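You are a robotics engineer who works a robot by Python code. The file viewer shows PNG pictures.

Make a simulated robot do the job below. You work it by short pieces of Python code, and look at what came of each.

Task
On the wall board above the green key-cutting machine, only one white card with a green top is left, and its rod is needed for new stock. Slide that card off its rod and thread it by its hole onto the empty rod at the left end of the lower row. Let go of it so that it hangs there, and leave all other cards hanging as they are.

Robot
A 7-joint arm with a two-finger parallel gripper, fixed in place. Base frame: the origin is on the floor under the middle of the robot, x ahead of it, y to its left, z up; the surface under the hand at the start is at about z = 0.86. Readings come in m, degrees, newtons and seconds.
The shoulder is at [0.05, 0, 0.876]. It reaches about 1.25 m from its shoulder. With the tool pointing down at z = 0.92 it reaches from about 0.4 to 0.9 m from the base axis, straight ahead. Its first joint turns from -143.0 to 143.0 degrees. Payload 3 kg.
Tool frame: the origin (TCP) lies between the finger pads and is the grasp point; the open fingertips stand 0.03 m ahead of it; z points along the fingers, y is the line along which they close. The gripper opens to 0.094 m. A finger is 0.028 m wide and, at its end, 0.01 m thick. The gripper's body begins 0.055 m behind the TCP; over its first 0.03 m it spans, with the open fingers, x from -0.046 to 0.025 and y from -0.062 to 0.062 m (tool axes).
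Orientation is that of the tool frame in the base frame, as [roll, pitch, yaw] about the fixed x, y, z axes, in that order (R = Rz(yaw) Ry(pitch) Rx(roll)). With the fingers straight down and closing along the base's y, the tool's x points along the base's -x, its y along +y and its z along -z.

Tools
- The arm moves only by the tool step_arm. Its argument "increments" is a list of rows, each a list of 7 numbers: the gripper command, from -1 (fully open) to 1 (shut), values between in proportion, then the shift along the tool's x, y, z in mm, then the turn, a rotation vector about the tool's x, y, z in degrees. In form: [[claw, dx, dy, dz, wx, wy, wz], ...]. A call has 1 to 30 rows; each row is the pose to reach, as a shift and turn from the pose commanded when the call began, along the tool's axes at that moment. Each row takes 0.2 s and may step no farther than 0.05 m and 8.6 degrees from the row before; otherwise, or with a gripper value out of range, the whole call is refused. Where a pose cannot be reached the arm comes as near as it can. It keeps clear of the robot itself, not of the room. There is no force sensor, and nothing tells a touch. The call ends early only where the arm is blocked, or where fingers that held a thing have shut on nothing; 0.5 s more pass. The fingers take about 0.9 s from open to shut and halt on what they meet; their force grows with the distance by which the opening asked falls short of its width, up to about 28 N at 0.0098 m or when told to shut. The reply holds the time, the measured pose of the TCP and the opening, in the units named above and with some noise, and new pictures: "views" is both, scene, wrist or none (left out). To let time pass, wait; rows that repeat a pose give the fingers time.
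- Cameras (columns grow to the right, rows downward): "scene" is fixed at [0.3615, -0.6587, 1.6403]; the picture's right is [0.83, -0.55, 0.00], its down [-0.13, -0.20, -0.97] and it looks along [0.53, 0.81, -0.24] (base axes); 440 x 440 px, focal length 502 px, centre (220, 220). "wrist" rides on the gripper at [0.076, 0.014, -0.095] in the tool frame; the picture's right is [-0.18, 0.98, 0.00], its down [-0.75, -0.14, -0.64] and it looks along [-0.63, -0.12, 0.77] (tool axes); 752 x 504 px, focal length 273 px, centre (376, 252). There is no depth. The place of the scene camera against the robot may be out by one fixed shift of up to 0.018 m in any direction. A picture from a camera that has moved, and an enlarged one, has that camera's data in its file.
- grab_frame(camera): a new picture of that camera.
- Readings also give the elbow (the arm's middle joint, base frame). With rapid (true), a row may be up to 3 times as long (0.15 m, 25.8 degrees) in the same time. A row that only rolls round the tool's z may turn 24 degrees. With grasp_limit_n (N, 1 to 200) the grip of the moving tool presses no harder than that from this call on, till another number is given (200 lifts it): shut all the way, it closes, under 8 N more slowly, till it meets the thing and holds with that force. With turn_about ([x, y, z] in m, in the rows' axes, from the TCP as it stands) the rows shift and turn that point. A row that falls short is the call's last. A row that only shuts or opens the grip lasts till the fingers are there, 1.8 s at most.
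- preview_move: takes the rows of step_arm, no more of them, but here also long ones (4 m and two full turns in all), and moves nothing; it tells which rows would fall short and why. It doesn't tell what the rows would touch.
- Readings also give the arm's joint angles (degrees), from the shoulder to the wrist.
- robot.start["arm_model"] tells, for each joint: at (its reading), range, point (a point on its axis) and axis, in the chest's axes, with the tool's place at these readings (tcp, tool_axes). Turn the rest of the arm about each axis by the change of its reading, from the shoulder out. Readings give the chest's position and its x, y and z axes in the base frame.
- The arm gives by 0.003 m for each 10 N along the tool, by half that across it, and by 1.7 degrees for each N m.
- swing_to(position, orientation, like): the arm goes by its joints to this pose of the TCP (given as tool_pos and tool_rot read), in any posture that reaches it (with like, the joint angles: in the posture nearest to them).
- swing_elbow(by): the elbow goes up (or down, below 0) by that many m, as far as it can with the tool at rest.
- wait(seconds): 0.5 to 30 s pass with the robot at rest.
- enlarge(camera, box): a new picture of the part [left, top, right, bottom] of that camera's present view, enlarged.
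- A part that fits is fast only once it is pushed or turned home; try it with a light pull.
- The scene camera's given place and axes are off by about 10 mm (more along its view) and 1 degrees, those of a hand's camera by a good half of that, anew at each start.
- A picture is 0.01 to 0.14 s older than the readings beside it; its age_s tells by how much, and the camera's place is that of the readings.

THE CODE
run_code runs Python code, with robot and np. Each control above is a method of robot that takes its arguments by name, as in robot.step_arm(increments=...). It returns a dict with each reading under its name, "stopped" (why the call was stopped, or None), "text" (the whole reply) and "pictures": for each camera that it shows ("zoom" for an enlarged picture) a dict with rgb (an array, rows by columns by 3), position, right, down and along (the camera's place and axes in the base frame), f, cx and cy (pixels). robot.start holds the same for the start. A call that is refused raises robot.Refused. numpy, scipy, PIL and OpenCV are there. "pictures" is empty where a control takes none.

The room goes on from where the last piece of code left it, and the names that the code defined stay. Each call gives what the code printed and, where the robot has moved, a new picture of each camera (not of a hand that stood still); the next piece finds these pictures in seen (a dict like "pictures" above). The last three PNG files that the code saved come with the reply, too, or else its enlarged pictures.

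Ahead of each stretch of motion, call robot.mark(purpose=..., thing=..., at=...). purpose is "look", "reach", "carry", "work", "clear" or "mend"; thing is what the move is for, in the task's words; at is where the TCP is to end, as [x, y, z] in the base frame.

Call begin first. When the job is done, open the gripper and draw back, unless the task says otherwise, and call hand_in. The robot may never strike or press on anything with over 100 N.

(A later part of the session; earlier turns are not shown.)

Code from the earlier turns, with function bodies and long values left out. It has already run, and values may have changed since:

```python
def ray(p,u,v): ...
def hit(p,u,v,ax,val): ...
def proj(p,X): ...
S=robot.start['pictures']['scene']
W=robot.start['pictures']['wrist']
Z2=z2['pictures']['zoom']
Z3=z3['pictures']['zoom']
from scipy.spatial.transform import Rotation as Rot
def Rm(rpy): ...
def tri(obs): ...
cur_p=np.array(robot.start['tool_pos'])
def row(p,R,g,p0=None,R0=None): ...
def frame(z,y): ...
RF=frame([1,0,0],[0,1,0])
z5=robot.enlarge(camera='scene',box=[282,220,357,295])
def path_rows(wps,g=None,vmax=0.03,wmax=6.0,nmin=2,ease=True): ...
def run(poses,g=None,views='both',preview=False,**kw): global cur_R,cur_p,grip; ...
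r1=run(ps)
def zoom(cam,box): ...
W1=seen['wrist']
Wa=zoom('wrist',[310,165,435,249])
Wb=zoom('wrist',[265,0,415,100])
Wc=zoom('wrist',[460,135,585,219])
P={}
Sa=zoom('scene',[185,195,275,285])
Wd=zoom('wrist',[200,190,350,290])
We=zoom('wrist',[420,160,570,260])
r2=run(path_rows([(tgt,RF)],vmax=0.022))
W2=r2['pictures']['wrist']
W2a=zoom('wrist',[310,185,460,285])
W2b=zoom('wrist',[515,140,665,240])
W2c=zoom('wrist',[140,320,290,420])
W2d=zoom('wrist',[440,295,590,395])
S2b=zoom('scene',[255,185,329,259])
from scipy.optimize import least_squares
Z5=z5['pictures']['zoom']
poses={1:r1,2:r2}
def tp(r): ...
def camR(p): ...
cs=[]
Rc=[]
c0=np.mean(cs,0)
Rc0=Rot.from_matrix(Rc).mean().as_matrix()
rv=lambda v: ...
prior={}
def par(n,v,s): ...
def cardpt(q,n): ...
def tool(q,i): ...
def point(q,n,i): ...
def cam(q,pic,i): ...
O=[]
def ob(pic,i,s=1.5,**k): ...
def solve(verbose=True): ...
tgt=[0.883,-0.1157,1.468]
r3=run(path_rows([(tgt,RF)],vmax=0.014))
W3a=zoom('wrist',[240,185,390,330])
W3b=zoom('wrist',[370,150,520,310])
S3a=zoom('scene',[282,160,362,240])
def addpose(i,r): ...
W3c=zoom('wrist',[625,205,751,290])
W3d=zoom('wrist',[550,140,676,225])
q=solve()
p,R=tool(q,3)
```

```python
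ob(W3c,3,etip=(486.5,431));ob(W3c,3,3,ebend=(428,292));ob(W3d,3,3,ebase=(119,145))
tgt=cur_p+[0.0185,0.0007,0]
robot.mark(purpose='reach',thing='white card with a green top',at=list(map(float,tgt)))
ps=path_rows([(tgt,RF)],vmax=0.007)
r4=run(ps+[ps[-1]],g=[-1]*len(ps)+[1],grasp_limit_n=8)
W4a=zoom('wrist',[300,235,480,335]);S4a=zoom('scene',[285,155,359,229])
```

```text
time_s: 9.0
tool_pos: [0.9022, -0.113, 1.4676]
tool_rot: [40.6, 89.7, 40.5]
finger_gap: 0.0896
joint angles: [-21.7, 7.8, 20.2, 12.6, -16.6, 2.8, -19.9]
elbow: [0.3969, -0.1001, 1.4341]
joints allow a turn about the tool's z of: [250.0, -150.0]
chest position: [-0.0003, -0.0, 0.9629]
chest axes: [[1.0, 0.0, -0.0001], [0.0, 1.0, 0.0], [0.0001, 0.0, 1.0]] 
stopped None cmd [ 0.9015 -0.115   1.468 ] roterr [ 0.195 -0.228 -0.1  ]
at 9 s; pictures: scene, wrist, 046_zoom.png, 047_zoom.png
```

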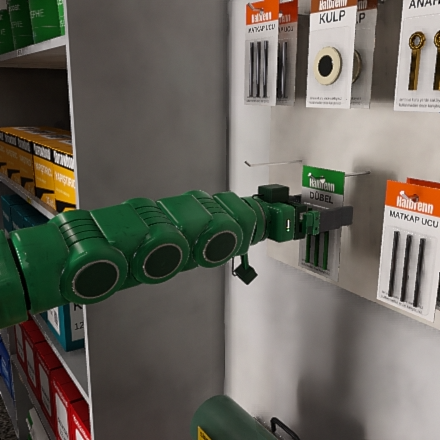

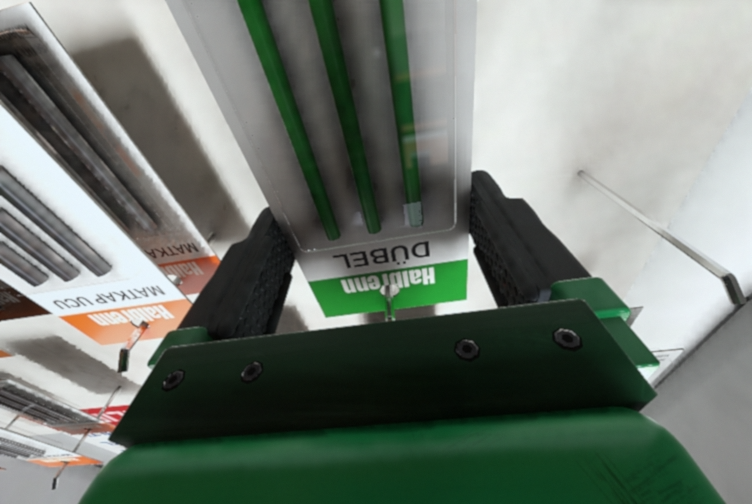

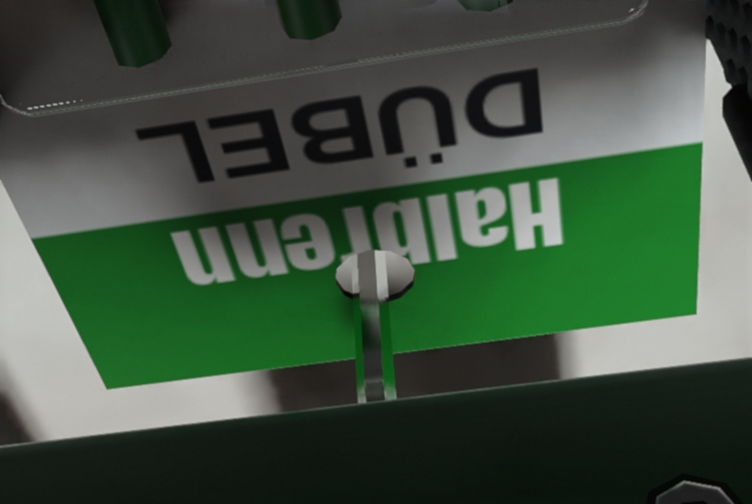

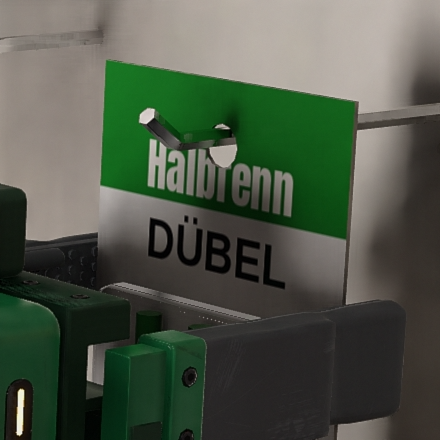

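```python
addpose(4,r4)
par('hh',[0.018,0,0.047],0.02);par('hr',[0,0,0],3)
ob(W4a,4,h_TR=(107,389),h_TL=(696,314),h_GL=(702,142),h_GR=(33,239),h_H=(374.5,276.5))
ob(S4a,4,h_TL=(106,60),h_TR=(356,101),h_GL=(100,185),h_GR=(345,239),h_H=(222.5,146),gtip=(147,116),hT=(190,377))
q=solve()
print([hit(cam(q,W4a,4),u,v,0,point(q,'h_H',4)[0]) for u,v in [(335,275),(414,275),(375,250),(375,303)]])
print(point(q,'h_H',4),point(q,'gbend',4),q['gtip'])
for i in poses: print(i,tool(q,i)[0])
```

```text
cost 18.417937213331975 74
sp [ 0.0105 -0.0107  0.0025] +- [0.0038 0.0037 0.003 ]
sr [-0.1123 -0.1024  0.4514] +- [0.1506 0.2739 0.1873]
wp [-0.0033 -0.0017  0.0031] +- [0.0008 0.0004 0.0013]
wr [-0.6346  0.5072 -0.2523] +- [0.0777 0.2643 0.1186]
p1 [ 0.0003  0.0006 -0.0003] +- [0.0006 0.0005 0.0005]
r1 [-0.0496 -0.0008  0.0346] +- [0.0966 0.1166 0.102 ]
p2 [-0.     -0.0002 -0.0002] +- [0.0004 0.0004 0.0004]
r2 [-0.0572 -0.0307  0.0696] +- [0.0945 0.113  0.0953]
etip [0.8936 0.0506 1.5246] +- [0.0013 0.0012 0.0007]
ebend [0.904  0.0507 1.5172] +- [0.0013 0.0012 0.0007]
ebase [1.0266 0.0507 1.5164] +- [0.0018 0.0013 0.0011]
gtip [ 0.8933 -0.115   1.5245] +- [0.0012 0.0005 0.0006]
hole [ 0.9208 -0.1149  1.5141] +- [0.0012 0.0005 0.0006]
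cr [-0.0204  0.4179  0.0447] +- [0.1381 0.299  0.1921]
cdim [0.045  0.0173 0.153  0.017 ] +- [0.0003 0.0002 0.0009 0.0002]
fin [0.0141 0.0477 0.0298] +- [0.0002 0.0004 0.001 ]
scr [ 0.0247  0.0215  0.0392 -0.0642] +- [0.0011 0.0005 0.0009 0.0013]
hs [ 0.0075 -0.0633 -0.0491] +- [0.0002 0.0014 0.0017]
yaw [-0.0781] +- [0.2189]
p3 [-0.0006 -0.      0.0008] +- [0.0005 0.0004 0.0004]
r3 [ 0.022  -0.0529  0.0016] +- [0.0957 0.1238 0.0978]
p4 [ 0.0002 -0.0003 -0.0002] +- [0.0006 0.0006 0.0005]
r4 [ 0.0258  0.1142 -0.1034] +- [0.1379 0.1508 0.1399]
hh [0.0185 0.0003 0.0468] +- [0.0011 0.0002 0.0005]
hr [-0.4886  0.612   0.1623] +- [0.2222 0.5093 0.2306]
res 1 fPT [-0.1808 -6.4489]
[array([ 0.9208, -0.1188,  1.5127]), array([ 0.9208, -0.1078,  1.5149]), array([ 0.9208, -0.1124,  1.5088]), array([ 0.9208, -0.1141,  1.5197])]
[ 0.9208 -0.1132  1.5142] [ 0.9036 -0.1149  1.517 ] [ 0.8933 -0.115   1.5245]
1 [ 0.7509 -0.1008  1.4397]
2 [ 0.8418 -0.1127  1.4654]
3 [ 0.8848 -0.1155  1.4668]
4 [ 0.9024 -0.1133  1.4674]
at 9 s; pictures: none, as the robot has not moved
```

```python
b=cur_p.copy()
offs=[(-0.002,-0.0003,0.002),(-0.007,-0.0005,0.003),(-0.012,-0.0005,0.003),(-0.017,-0.0005,0.0035),(-0.021,-0.0005,0.0055),(-0.025,-0.0005,0.0082),(-0.029,-0.0005,0.011),(-0.034,-0.0005,0.0135),(-0.040,-0.0005,0.015),(-0.046,-0.0005,0.015)]
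ps=[(b+o,RF) for o in offs]
print(run(ps,preview=True))
robot.mark(purpose='work',thing='white card with a green top: slide it off its rod',at=list(map(float,ps[-1][0])))
r5=run(ps)
W5a=zoom('wrist',[300,235,480,335]);S5a=zoom('scene',[272,148,346,222])
```

```text
every row is in reach
time_s: 11.4
tool_pos: [0.8567, -0.1143, 1.4815]
tool_rot: [50.3, 89.8, 50.1]
finger_gap: 0.0896
joint angles: [-11.2, 5.8, 15.5, 16.5, -15.7, 1.1, -13.5]
elbow: [0.3473, -0.1121, 1.4662]
joints allow a turn about the tool's z of: [270.0, -190.0]
chest position: [-0.0003, -0.0, 0.9629]
chest axes: [[1.0, 0.0, -0.0001], [0.0, 1.0, 0.0], [0.0001, 0.0, 1.0]] 
stopped None cmd [ 0.8555 -0.1155  1.483 ] roterr [ 0.1537 -0.128  -0.2   ]
at 11 s; pictures: scene, wrist, 051_zoom.png, 052_zoom.png
```

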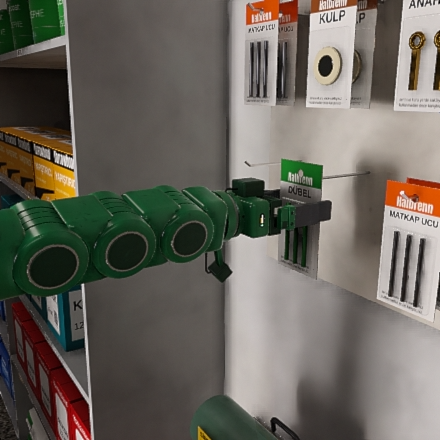

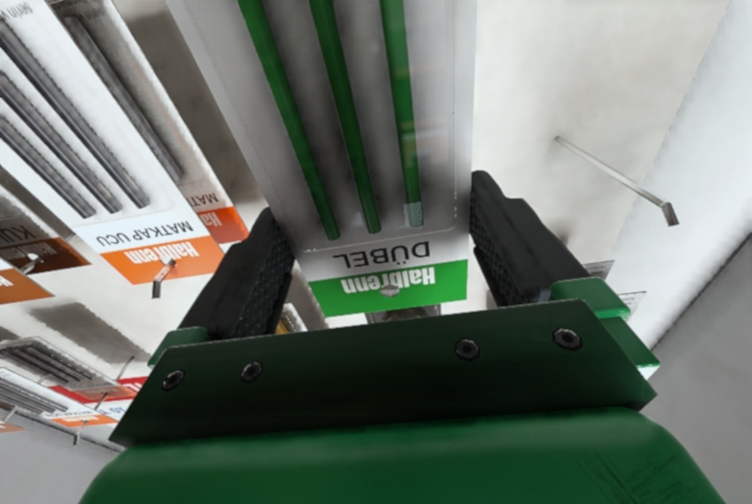

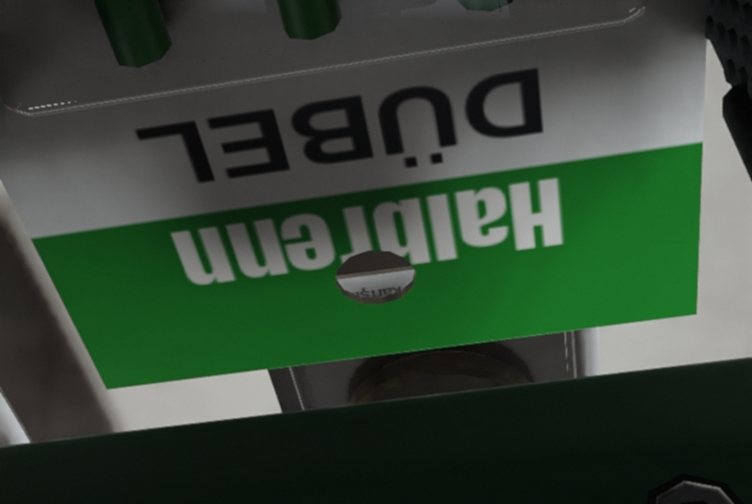

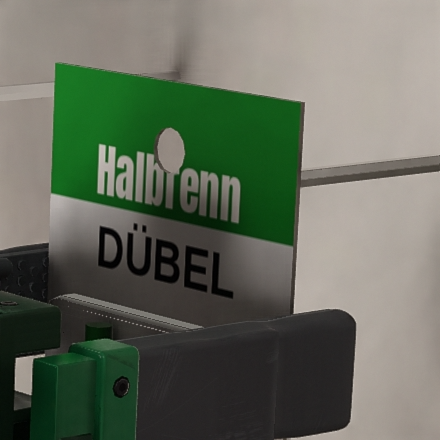

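```python
addpose(5,r5)
ob(W5a,5,h_TR=(107,389),h_TL=(696,314),h_GL=(702,142),h_GR=(33,239),h_H=(375,277))
ob(S5a,5,h_TL=(56,63),h_TR=(302,102),h_GL=(51,193),h_GR=(293,246),h_H=(170,150.5),hT=(121,387))
q=solve(False)
H=point(q,'h_H',5);print(H,q['etip'],q['ebend'],q['hh'])
d=q['etip']+[-0.007,0,0.002]-H
tgt=cur_p+d;print(d,tgt)
n=10;ps=[]
for k in range(1,n+1):
    s=k/n;e=3*s*s-2*s**3;ex=np.clip((s-0.5)/0.5,0,1);ex=3*ex*ex-2*ex**3
    ps.append((cur_p+[d[0]*ex,d[1]*e,d[2]*e],RF))
print(run(ps,preview=True))
robot.mark(purpose='carry',thing='white card with a green top: to the empty rod at the left end of the lower row',at=list(map(float,tgt)))
r6=run(ps)
W6a=zoom('wrist',[300,235,480,335]);S6a=zoom('scene',[215,138,289,212])
```

```text
[ 0.8749 -0.1142  1.5279] [0.8937 0.0507 1.5248] [0.904  0.0508 1.5173] [0.0185 0.0003 0.0468]
[ 0.0117  0.1649 -0.0011] [0.8672 0.0494 1.4819]
every row is in reach
time_s: 14.3
tool_pos: [0.8687, 0.0497, 1.4822]
tool_rot: [65.5, 89.8, 65.4]
finger_gap: 0.0896
joint angles: [4.9, 6.7, -7.0, 17.4, 6.2, 0.0, 7.0]
elbow: [0.3577, 0.0493, 1.481]
joints allow a turn about the tool's z of: [300.0, -320.0]
chest position: [-0.0003, -0.0, 0.9629]
chest axes: [[1.0, 0.0, -0.0001], [0.0, 1.0, 0.0], [0.0001, 0.0, 1.0]] 
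stopped None cmd [0.8672 0.0494 1.4819] roterr [ 0.1819 -0.0831 -0.1   ]
at 14 s; pictures: scene, wrist, 056_zoom.png, 057_zoom.png
```

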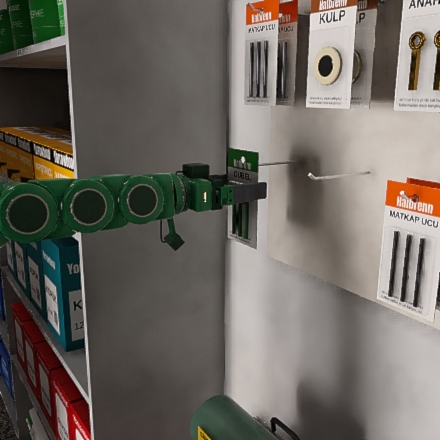

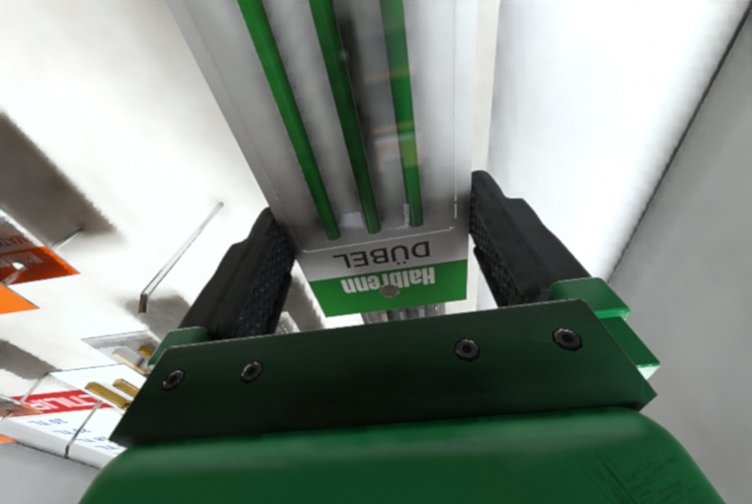

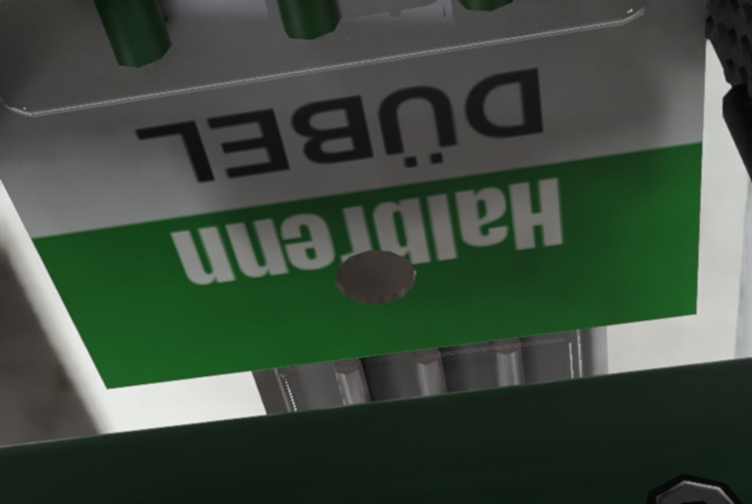

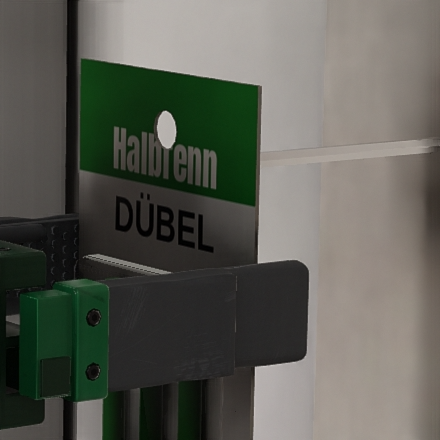

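```python
addpose(6,r6)
ob(S6a,6,h_TL=(81,58),h_TR=(259,85),h_GL=(80.5,168),h_GR=(255,206),h_H=(165.5,129.5),hT=(94,317),hB=(93,372))
W6b=zoom('wrist',[85,250,211,334]);W6c=zoom('wrist',[150,180,276,264]);S6b=zoom('scene',[300,140,374,214])
q=solve(False)
print(point(q,'h_H',6),q['etip'],q['ebend'])
print(proj(cam(q,S6a,6),q['etip']))
for n,pic in [('gtip',W6b),('gbend',W6b),('gbase',W6c)]: print(n,proj(cam(q,pic,6),point(q,n,6)),proj(cam(q,S6b,6),point(q,n,6)))
```

```text
[0.8871 0.0499 1.5291] [0.8936 0.0505 1.5247] [0.9039 0.0506 1.5172]
[181.5121 142.3885]
gtip [350.3448 368.4125] [ 59.1941 205.4787]
gbend [363.8834 254.1676] [ 87.6949 231.0013]
gbase [433.9641 134.1932] [414.4868 194.6137]
at 14 s; pictures: 059_zoom.png, 060_zoom.png, 061_zoom.png
```

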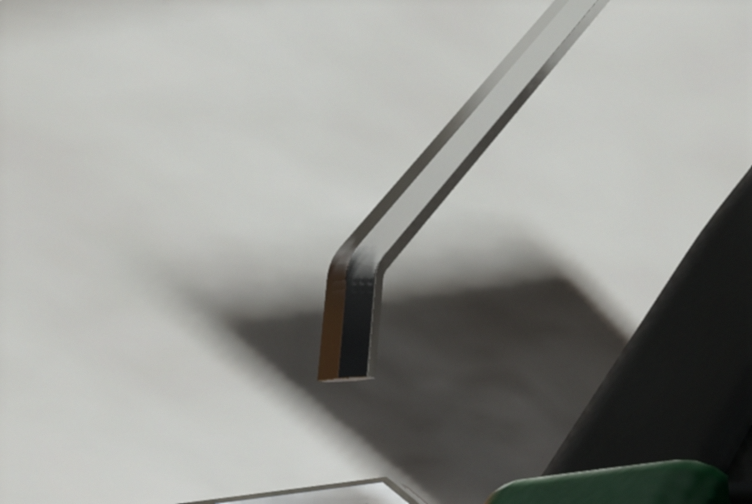

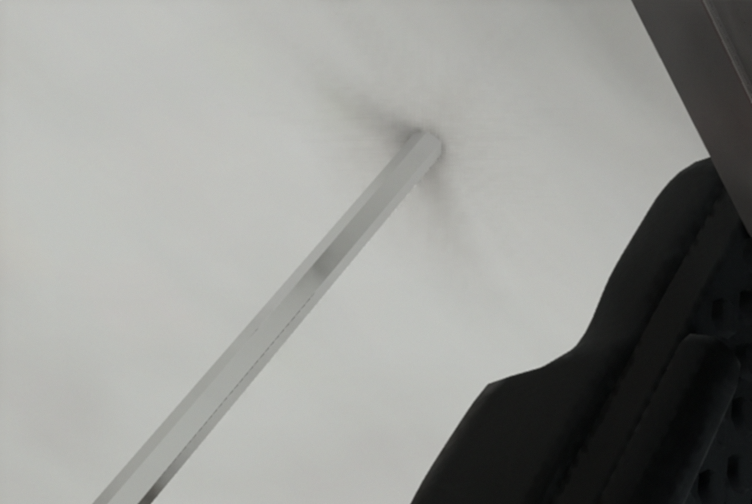

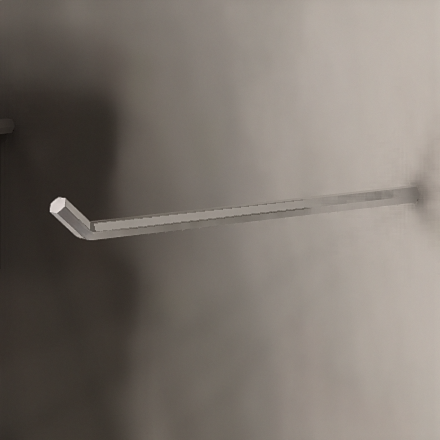

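```python
ob(W6b,6,gtip=(346,379));ob(W6b,6,3,gbend=(356,268));ob(W6c,6,3,gbase=(427,143))
ob(W6a,6,h_TR=(107,389),h_TL=(696,314),h_GL=(702,142),h_GR=(33,239),h_H=(375,277))
q=solve()
print(point(q,'h_H',6),q['etip'],q['ebend'])
```

```text
cost 24.816463663951037 100
sp [ 0.0107 -0.0081  0.0017] +- [0.0031 0.0025 0.0025]
sr [-0.1649 -0.202   0.3676] +- [0.1256 0.2461 0.151 ]
wp [-0.0033 -0.0016  0.0036] +- [0.0006 0.0004 0.0012]
wr [-0.6156  0.404  -0.2084] +- [0.0725 0.2441 0.1078]
p1 [ 0.0005  0.0004 -0.0002] +- [0.0005 0.0004 0.0005]
r1 [-0.0739 -0.0204  0.0501] +- [0.0934 0.112  0.0974]
p2 [-0.     -0.0004 -0.0001] +- [0.0004 0.0004 0.0003]
r2 [-0.0816 -0.0735  0.0916] +- [0.0925 0.1118 0.091 ]
etip [0.8932 0.0499 1.5246] +- [0.0012 0.0008 0.0006]
ebend [0.9034 0.0499 1.5172] +- [0.0012 0.0008 0.0006]
ebase [1.0255 0.0497 1.5166] +- [0.0015 0.0008 0.0009]
gtip [ 0.8929 -0.1151  1.5245] +- [0.0012 0.0005 0.0005]
hole [ 0.9204 -0.115   1.5142] +- [0.0012 0.0004 0.0005]
cr [-0.0058  0.286   0.0413] +- [0.1309 0.2781 0.1854]
cdim [0.0448 0.0172 0.1525 0.0169] +- [0.0002 0.0002 0.0006 0.0001]
fin [0.014  0.0476 0.0297] +- [0.0002 0.0003 0.001 ]
scr [ 0.0247  0.0215  0.0392 -0.0638] +- [0.0011 0.0004 0.0008 0.0012]
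hs [ 0.0075 -0.063  -0.0493] +- [0.0001 0.0012 0.0015]
yaw [-0.104] +- [0.1975]
p3 [-0.0007 -0.0002  0.0011] +- [0.0004 0.0004 0.0004]
r3 [-0.0001 -0.1023  0.0257] +- [0.093  0.1232 0.0932]
p4 [ 0.0002 -0.0002 -0.0001] +- [0.0006 0.0006 0.0004]
r4 [-0.0027  0.0848 -0.0674] +- [0.1282 0.1437 0.131 ]
hh [0.0184 0.0003 0.0466] +- [0.0011 0.0002 0.0004]
hr [-0.4265  0.4173  0.0875] +- [0.1524 0.3551 0.149 ]
p5 [-0.0003  0.0001 -0.0005] +- [0.0005 0.0006 0.0004]
r5 [ 0.0136  0.0661 -0.0764] +- [0.1275 0.1406 0.1298]
p6 [ 0.0003  0.0003 -0.    ] +- [0.0004 0.0006 0.0004]
r6 [0.1164 0.0852 0.01  ] +- [0.1123 0.1266 0.119 ]
res 1 c_GR [2.5203 0.8691]
res 1 fPT [ 0.1391 -6.2928]
[0.8874 0.05   1.5287] [0.8932 0.0499 1.5246] [0.9034 0.0499 1.5172]
at 14 s; pictures: none, as the robot has not moved
```

```python
H6=point(q,'h_H',6);b6=cur_p.copy()
hs=[(0.889,0.0499,1.5262),(0.892,0.0499,1.5247),(0.895,0.0499,1.5228),(0.8985,0.0499,1.5204)]
ps=[(b6+np.array(h)-H6,RF) for h in hs]
robot.mark(purpose='work',thing='white card with a green top: thread its hole onto the empty rod',at=list(map(float,ps[-1][0])))
r7=run(ps)
W7a=zoom('wrist',[300,235,480,335]);S7a=zoom('scene',[215,138,289,212])
```

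```text
time_s: 15.6
tool_pos: [0.8802, 0.0491, 1.4742]
tool_rot: [57.2, 89.8, 57.2]
finger_gap: 0.0896
joint angles: [5.4, 7.2, -7.2, 17.1, 6.4, -0.2, 7.2]
elbow: [0.37, 0.0489, 1.4748]
joints allow a turn about the tool's z of: [310.0, -330.0]
chest position: [-0.0003, -0.0, 0.9629]
chest axes: [[1.0, 0.0, -0.0001], [0.0, 1.0, 0.0], [0.0001, 0.0, 1.0]] 
stopped None cmd [0.8784 0.0493 1.4736] roterr [ 0.1681 -0.1083  0.    ]
at 16 s; pictures: scene, wrist, 063_zoom.png, 064_zoom.png
```

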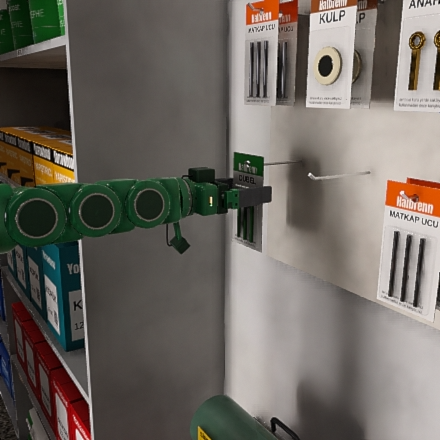

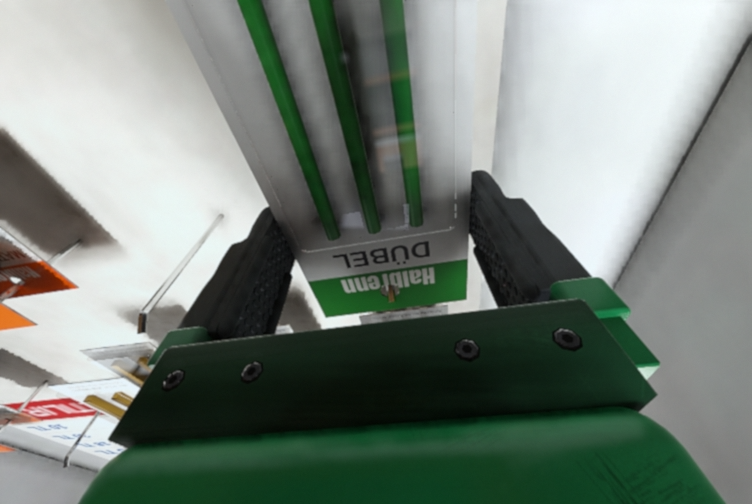

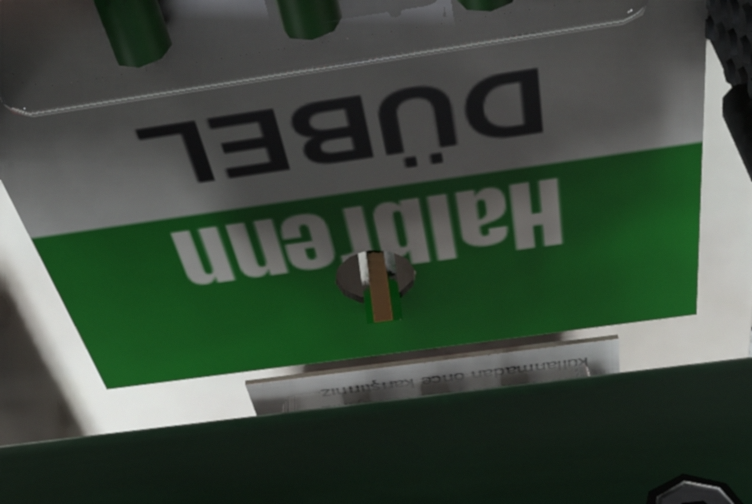

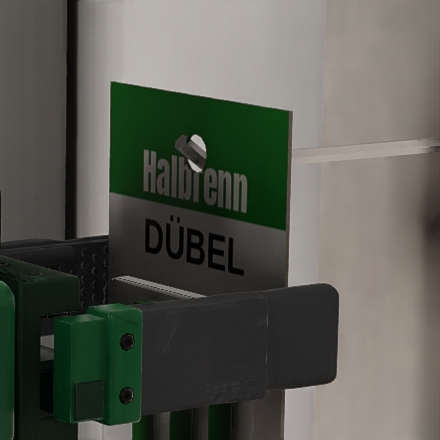

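```python
hs=[(0.9015,0.0502,1.5183),(0.906,0.0503,1.5168),(0.914,0.0503,1.5166),(0.924,0.0503,1.5166),(0.934,0.0503,1.5166),(0.942,0.0503,1.5164),(0.947,0.0503,1.5156),(0.948,0.0503,1.5143)]
ps=[(b6+np.array(h)-H6,RF) for h in hs]
print(run(ps,preview=True))
robot.mark(purpose='work',thing='white card with a green top: thread its hole onto the empty rod',at=list(map(float,ps[-1][0])))
r8=run(ps)
W8a=zoom('wrist',[300,235,480,335]);S8a=zoom('scene',[230,138,304,212])
```

```text
every row is in reach
time_s: 17.9
tool_pos: [0.9281, 0.0512, 1.4674]
tool_rot: [38.3, 89.7, 38.3]
finger_gap: 0.0896
joint angles: [11.2, 9.8, -10.2, 13.5, 7.9, 1.5, 10.0]
elbow: [0.4199, 0.0472, 1.448]
joints allow a turn about the tool's z of: [180.0, -240.0]
chest position: [-0.0003, -0.0, 0.9629]
chest axes: [[1.0, 0.0, -0.0001], [0.0, 1.0, 0.0], [0.0001, 0.0, 1.0]] 
stopped None cmd [0.9279 0.0497 1.4675] roterr [ 0.1859 -0.2354 -0.    ]
at 18 s; pictures: scene, wrist, 068_zoom.png, 069_zoom.png
```

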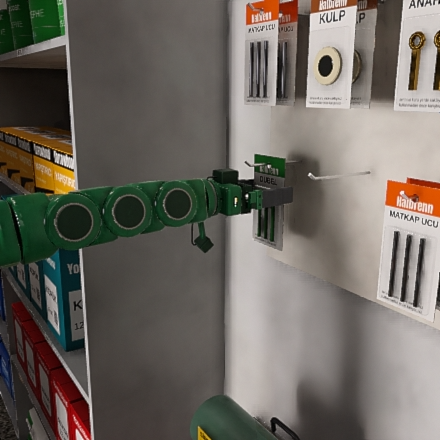

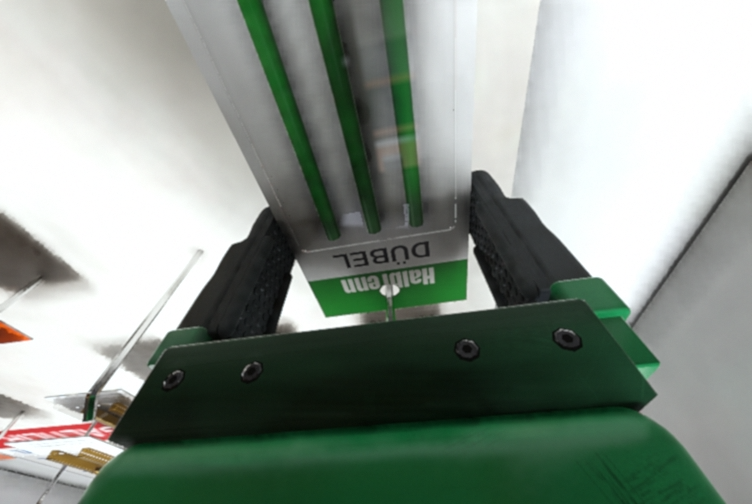

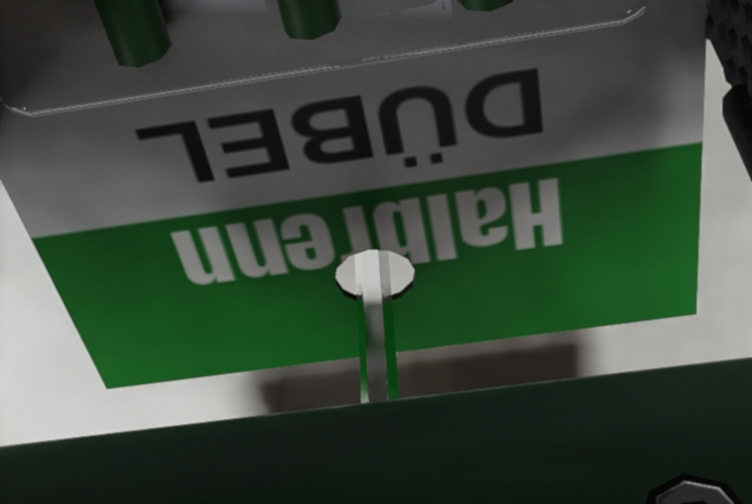

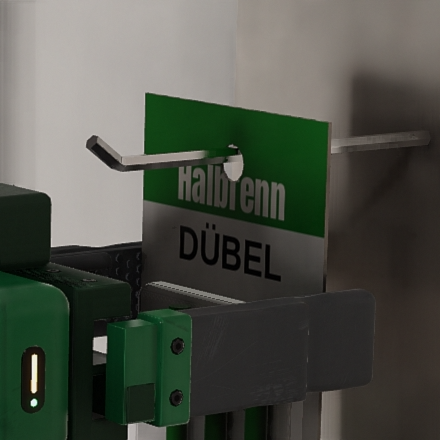

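```python
b=cur_p.copy()
ps=[(b,RF)]+[(b+[-d,0,0],RF) for d in (0.003,0.010,0.022,0.042,0.068,0.094,0.113,0.122)]
robot.mark(purpose='clear',thing='white card with a green top',at=list(map(float,ps[-1][0])))
r9=run(ps,g=-1)
S9a=zoom('scene',[215,135,335,255]);W9a=zoom('wrist',[300,150,480,270])
```

```text
time_s: 20.3
tool_pos: [0.8077, 0.0504, 1.467]
tool_rot: [-29.3, 89.8, -29.3]
finger_gap: 0.0939
joint angles: [1.5, 3.5, -5.9, 21.8, 5.1, -2.7, 6.5]
elbow: [0.2981, 0.0527, 1.4979]
joints allow a turn about the tool's z of: [290.0, -300.0]
chest position: [-0.0003, -0.0, 0.9629]
chest axes: [[1.0, 0.0, -0.0001], [0.0, 1.0, 0.0], [0.0001, 0.0, 1.0]] 
stopped None cmd [0.8059 0.0497 1.4675] roterr [-0.0979 -0.1744  0.    ]
at 20 s; pictures: scene, wrist, 072_zoom.png, 073_zoom.png
```

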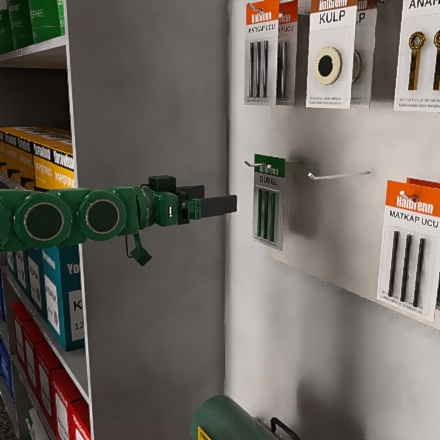

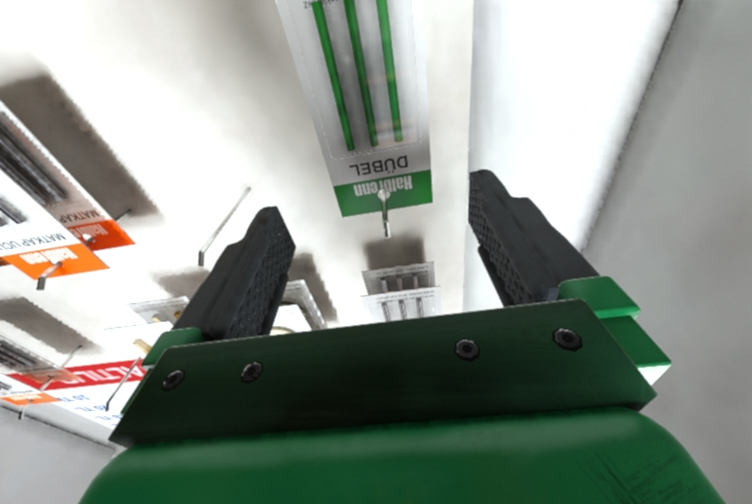

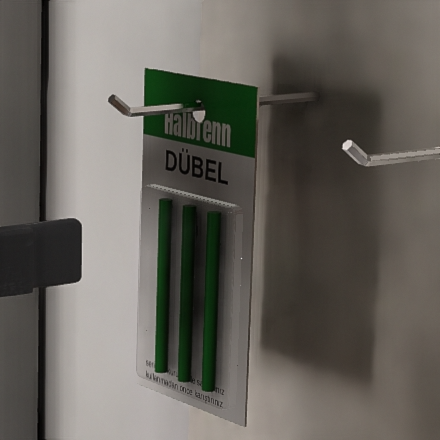

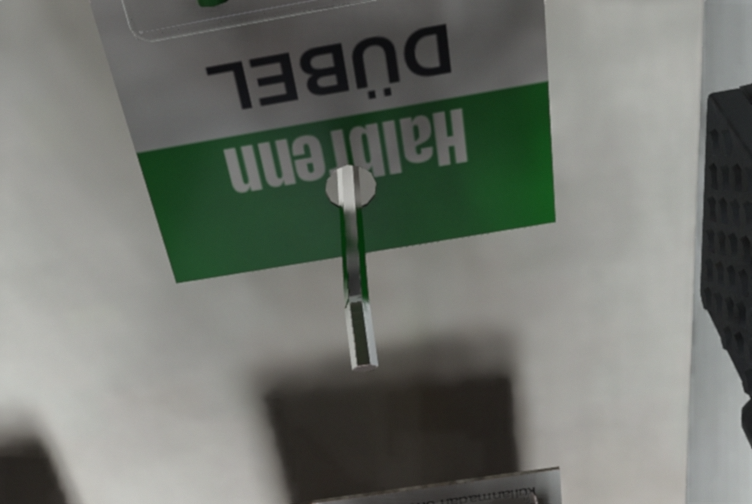

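Request:
hand_in()

```text
Handed in.
```

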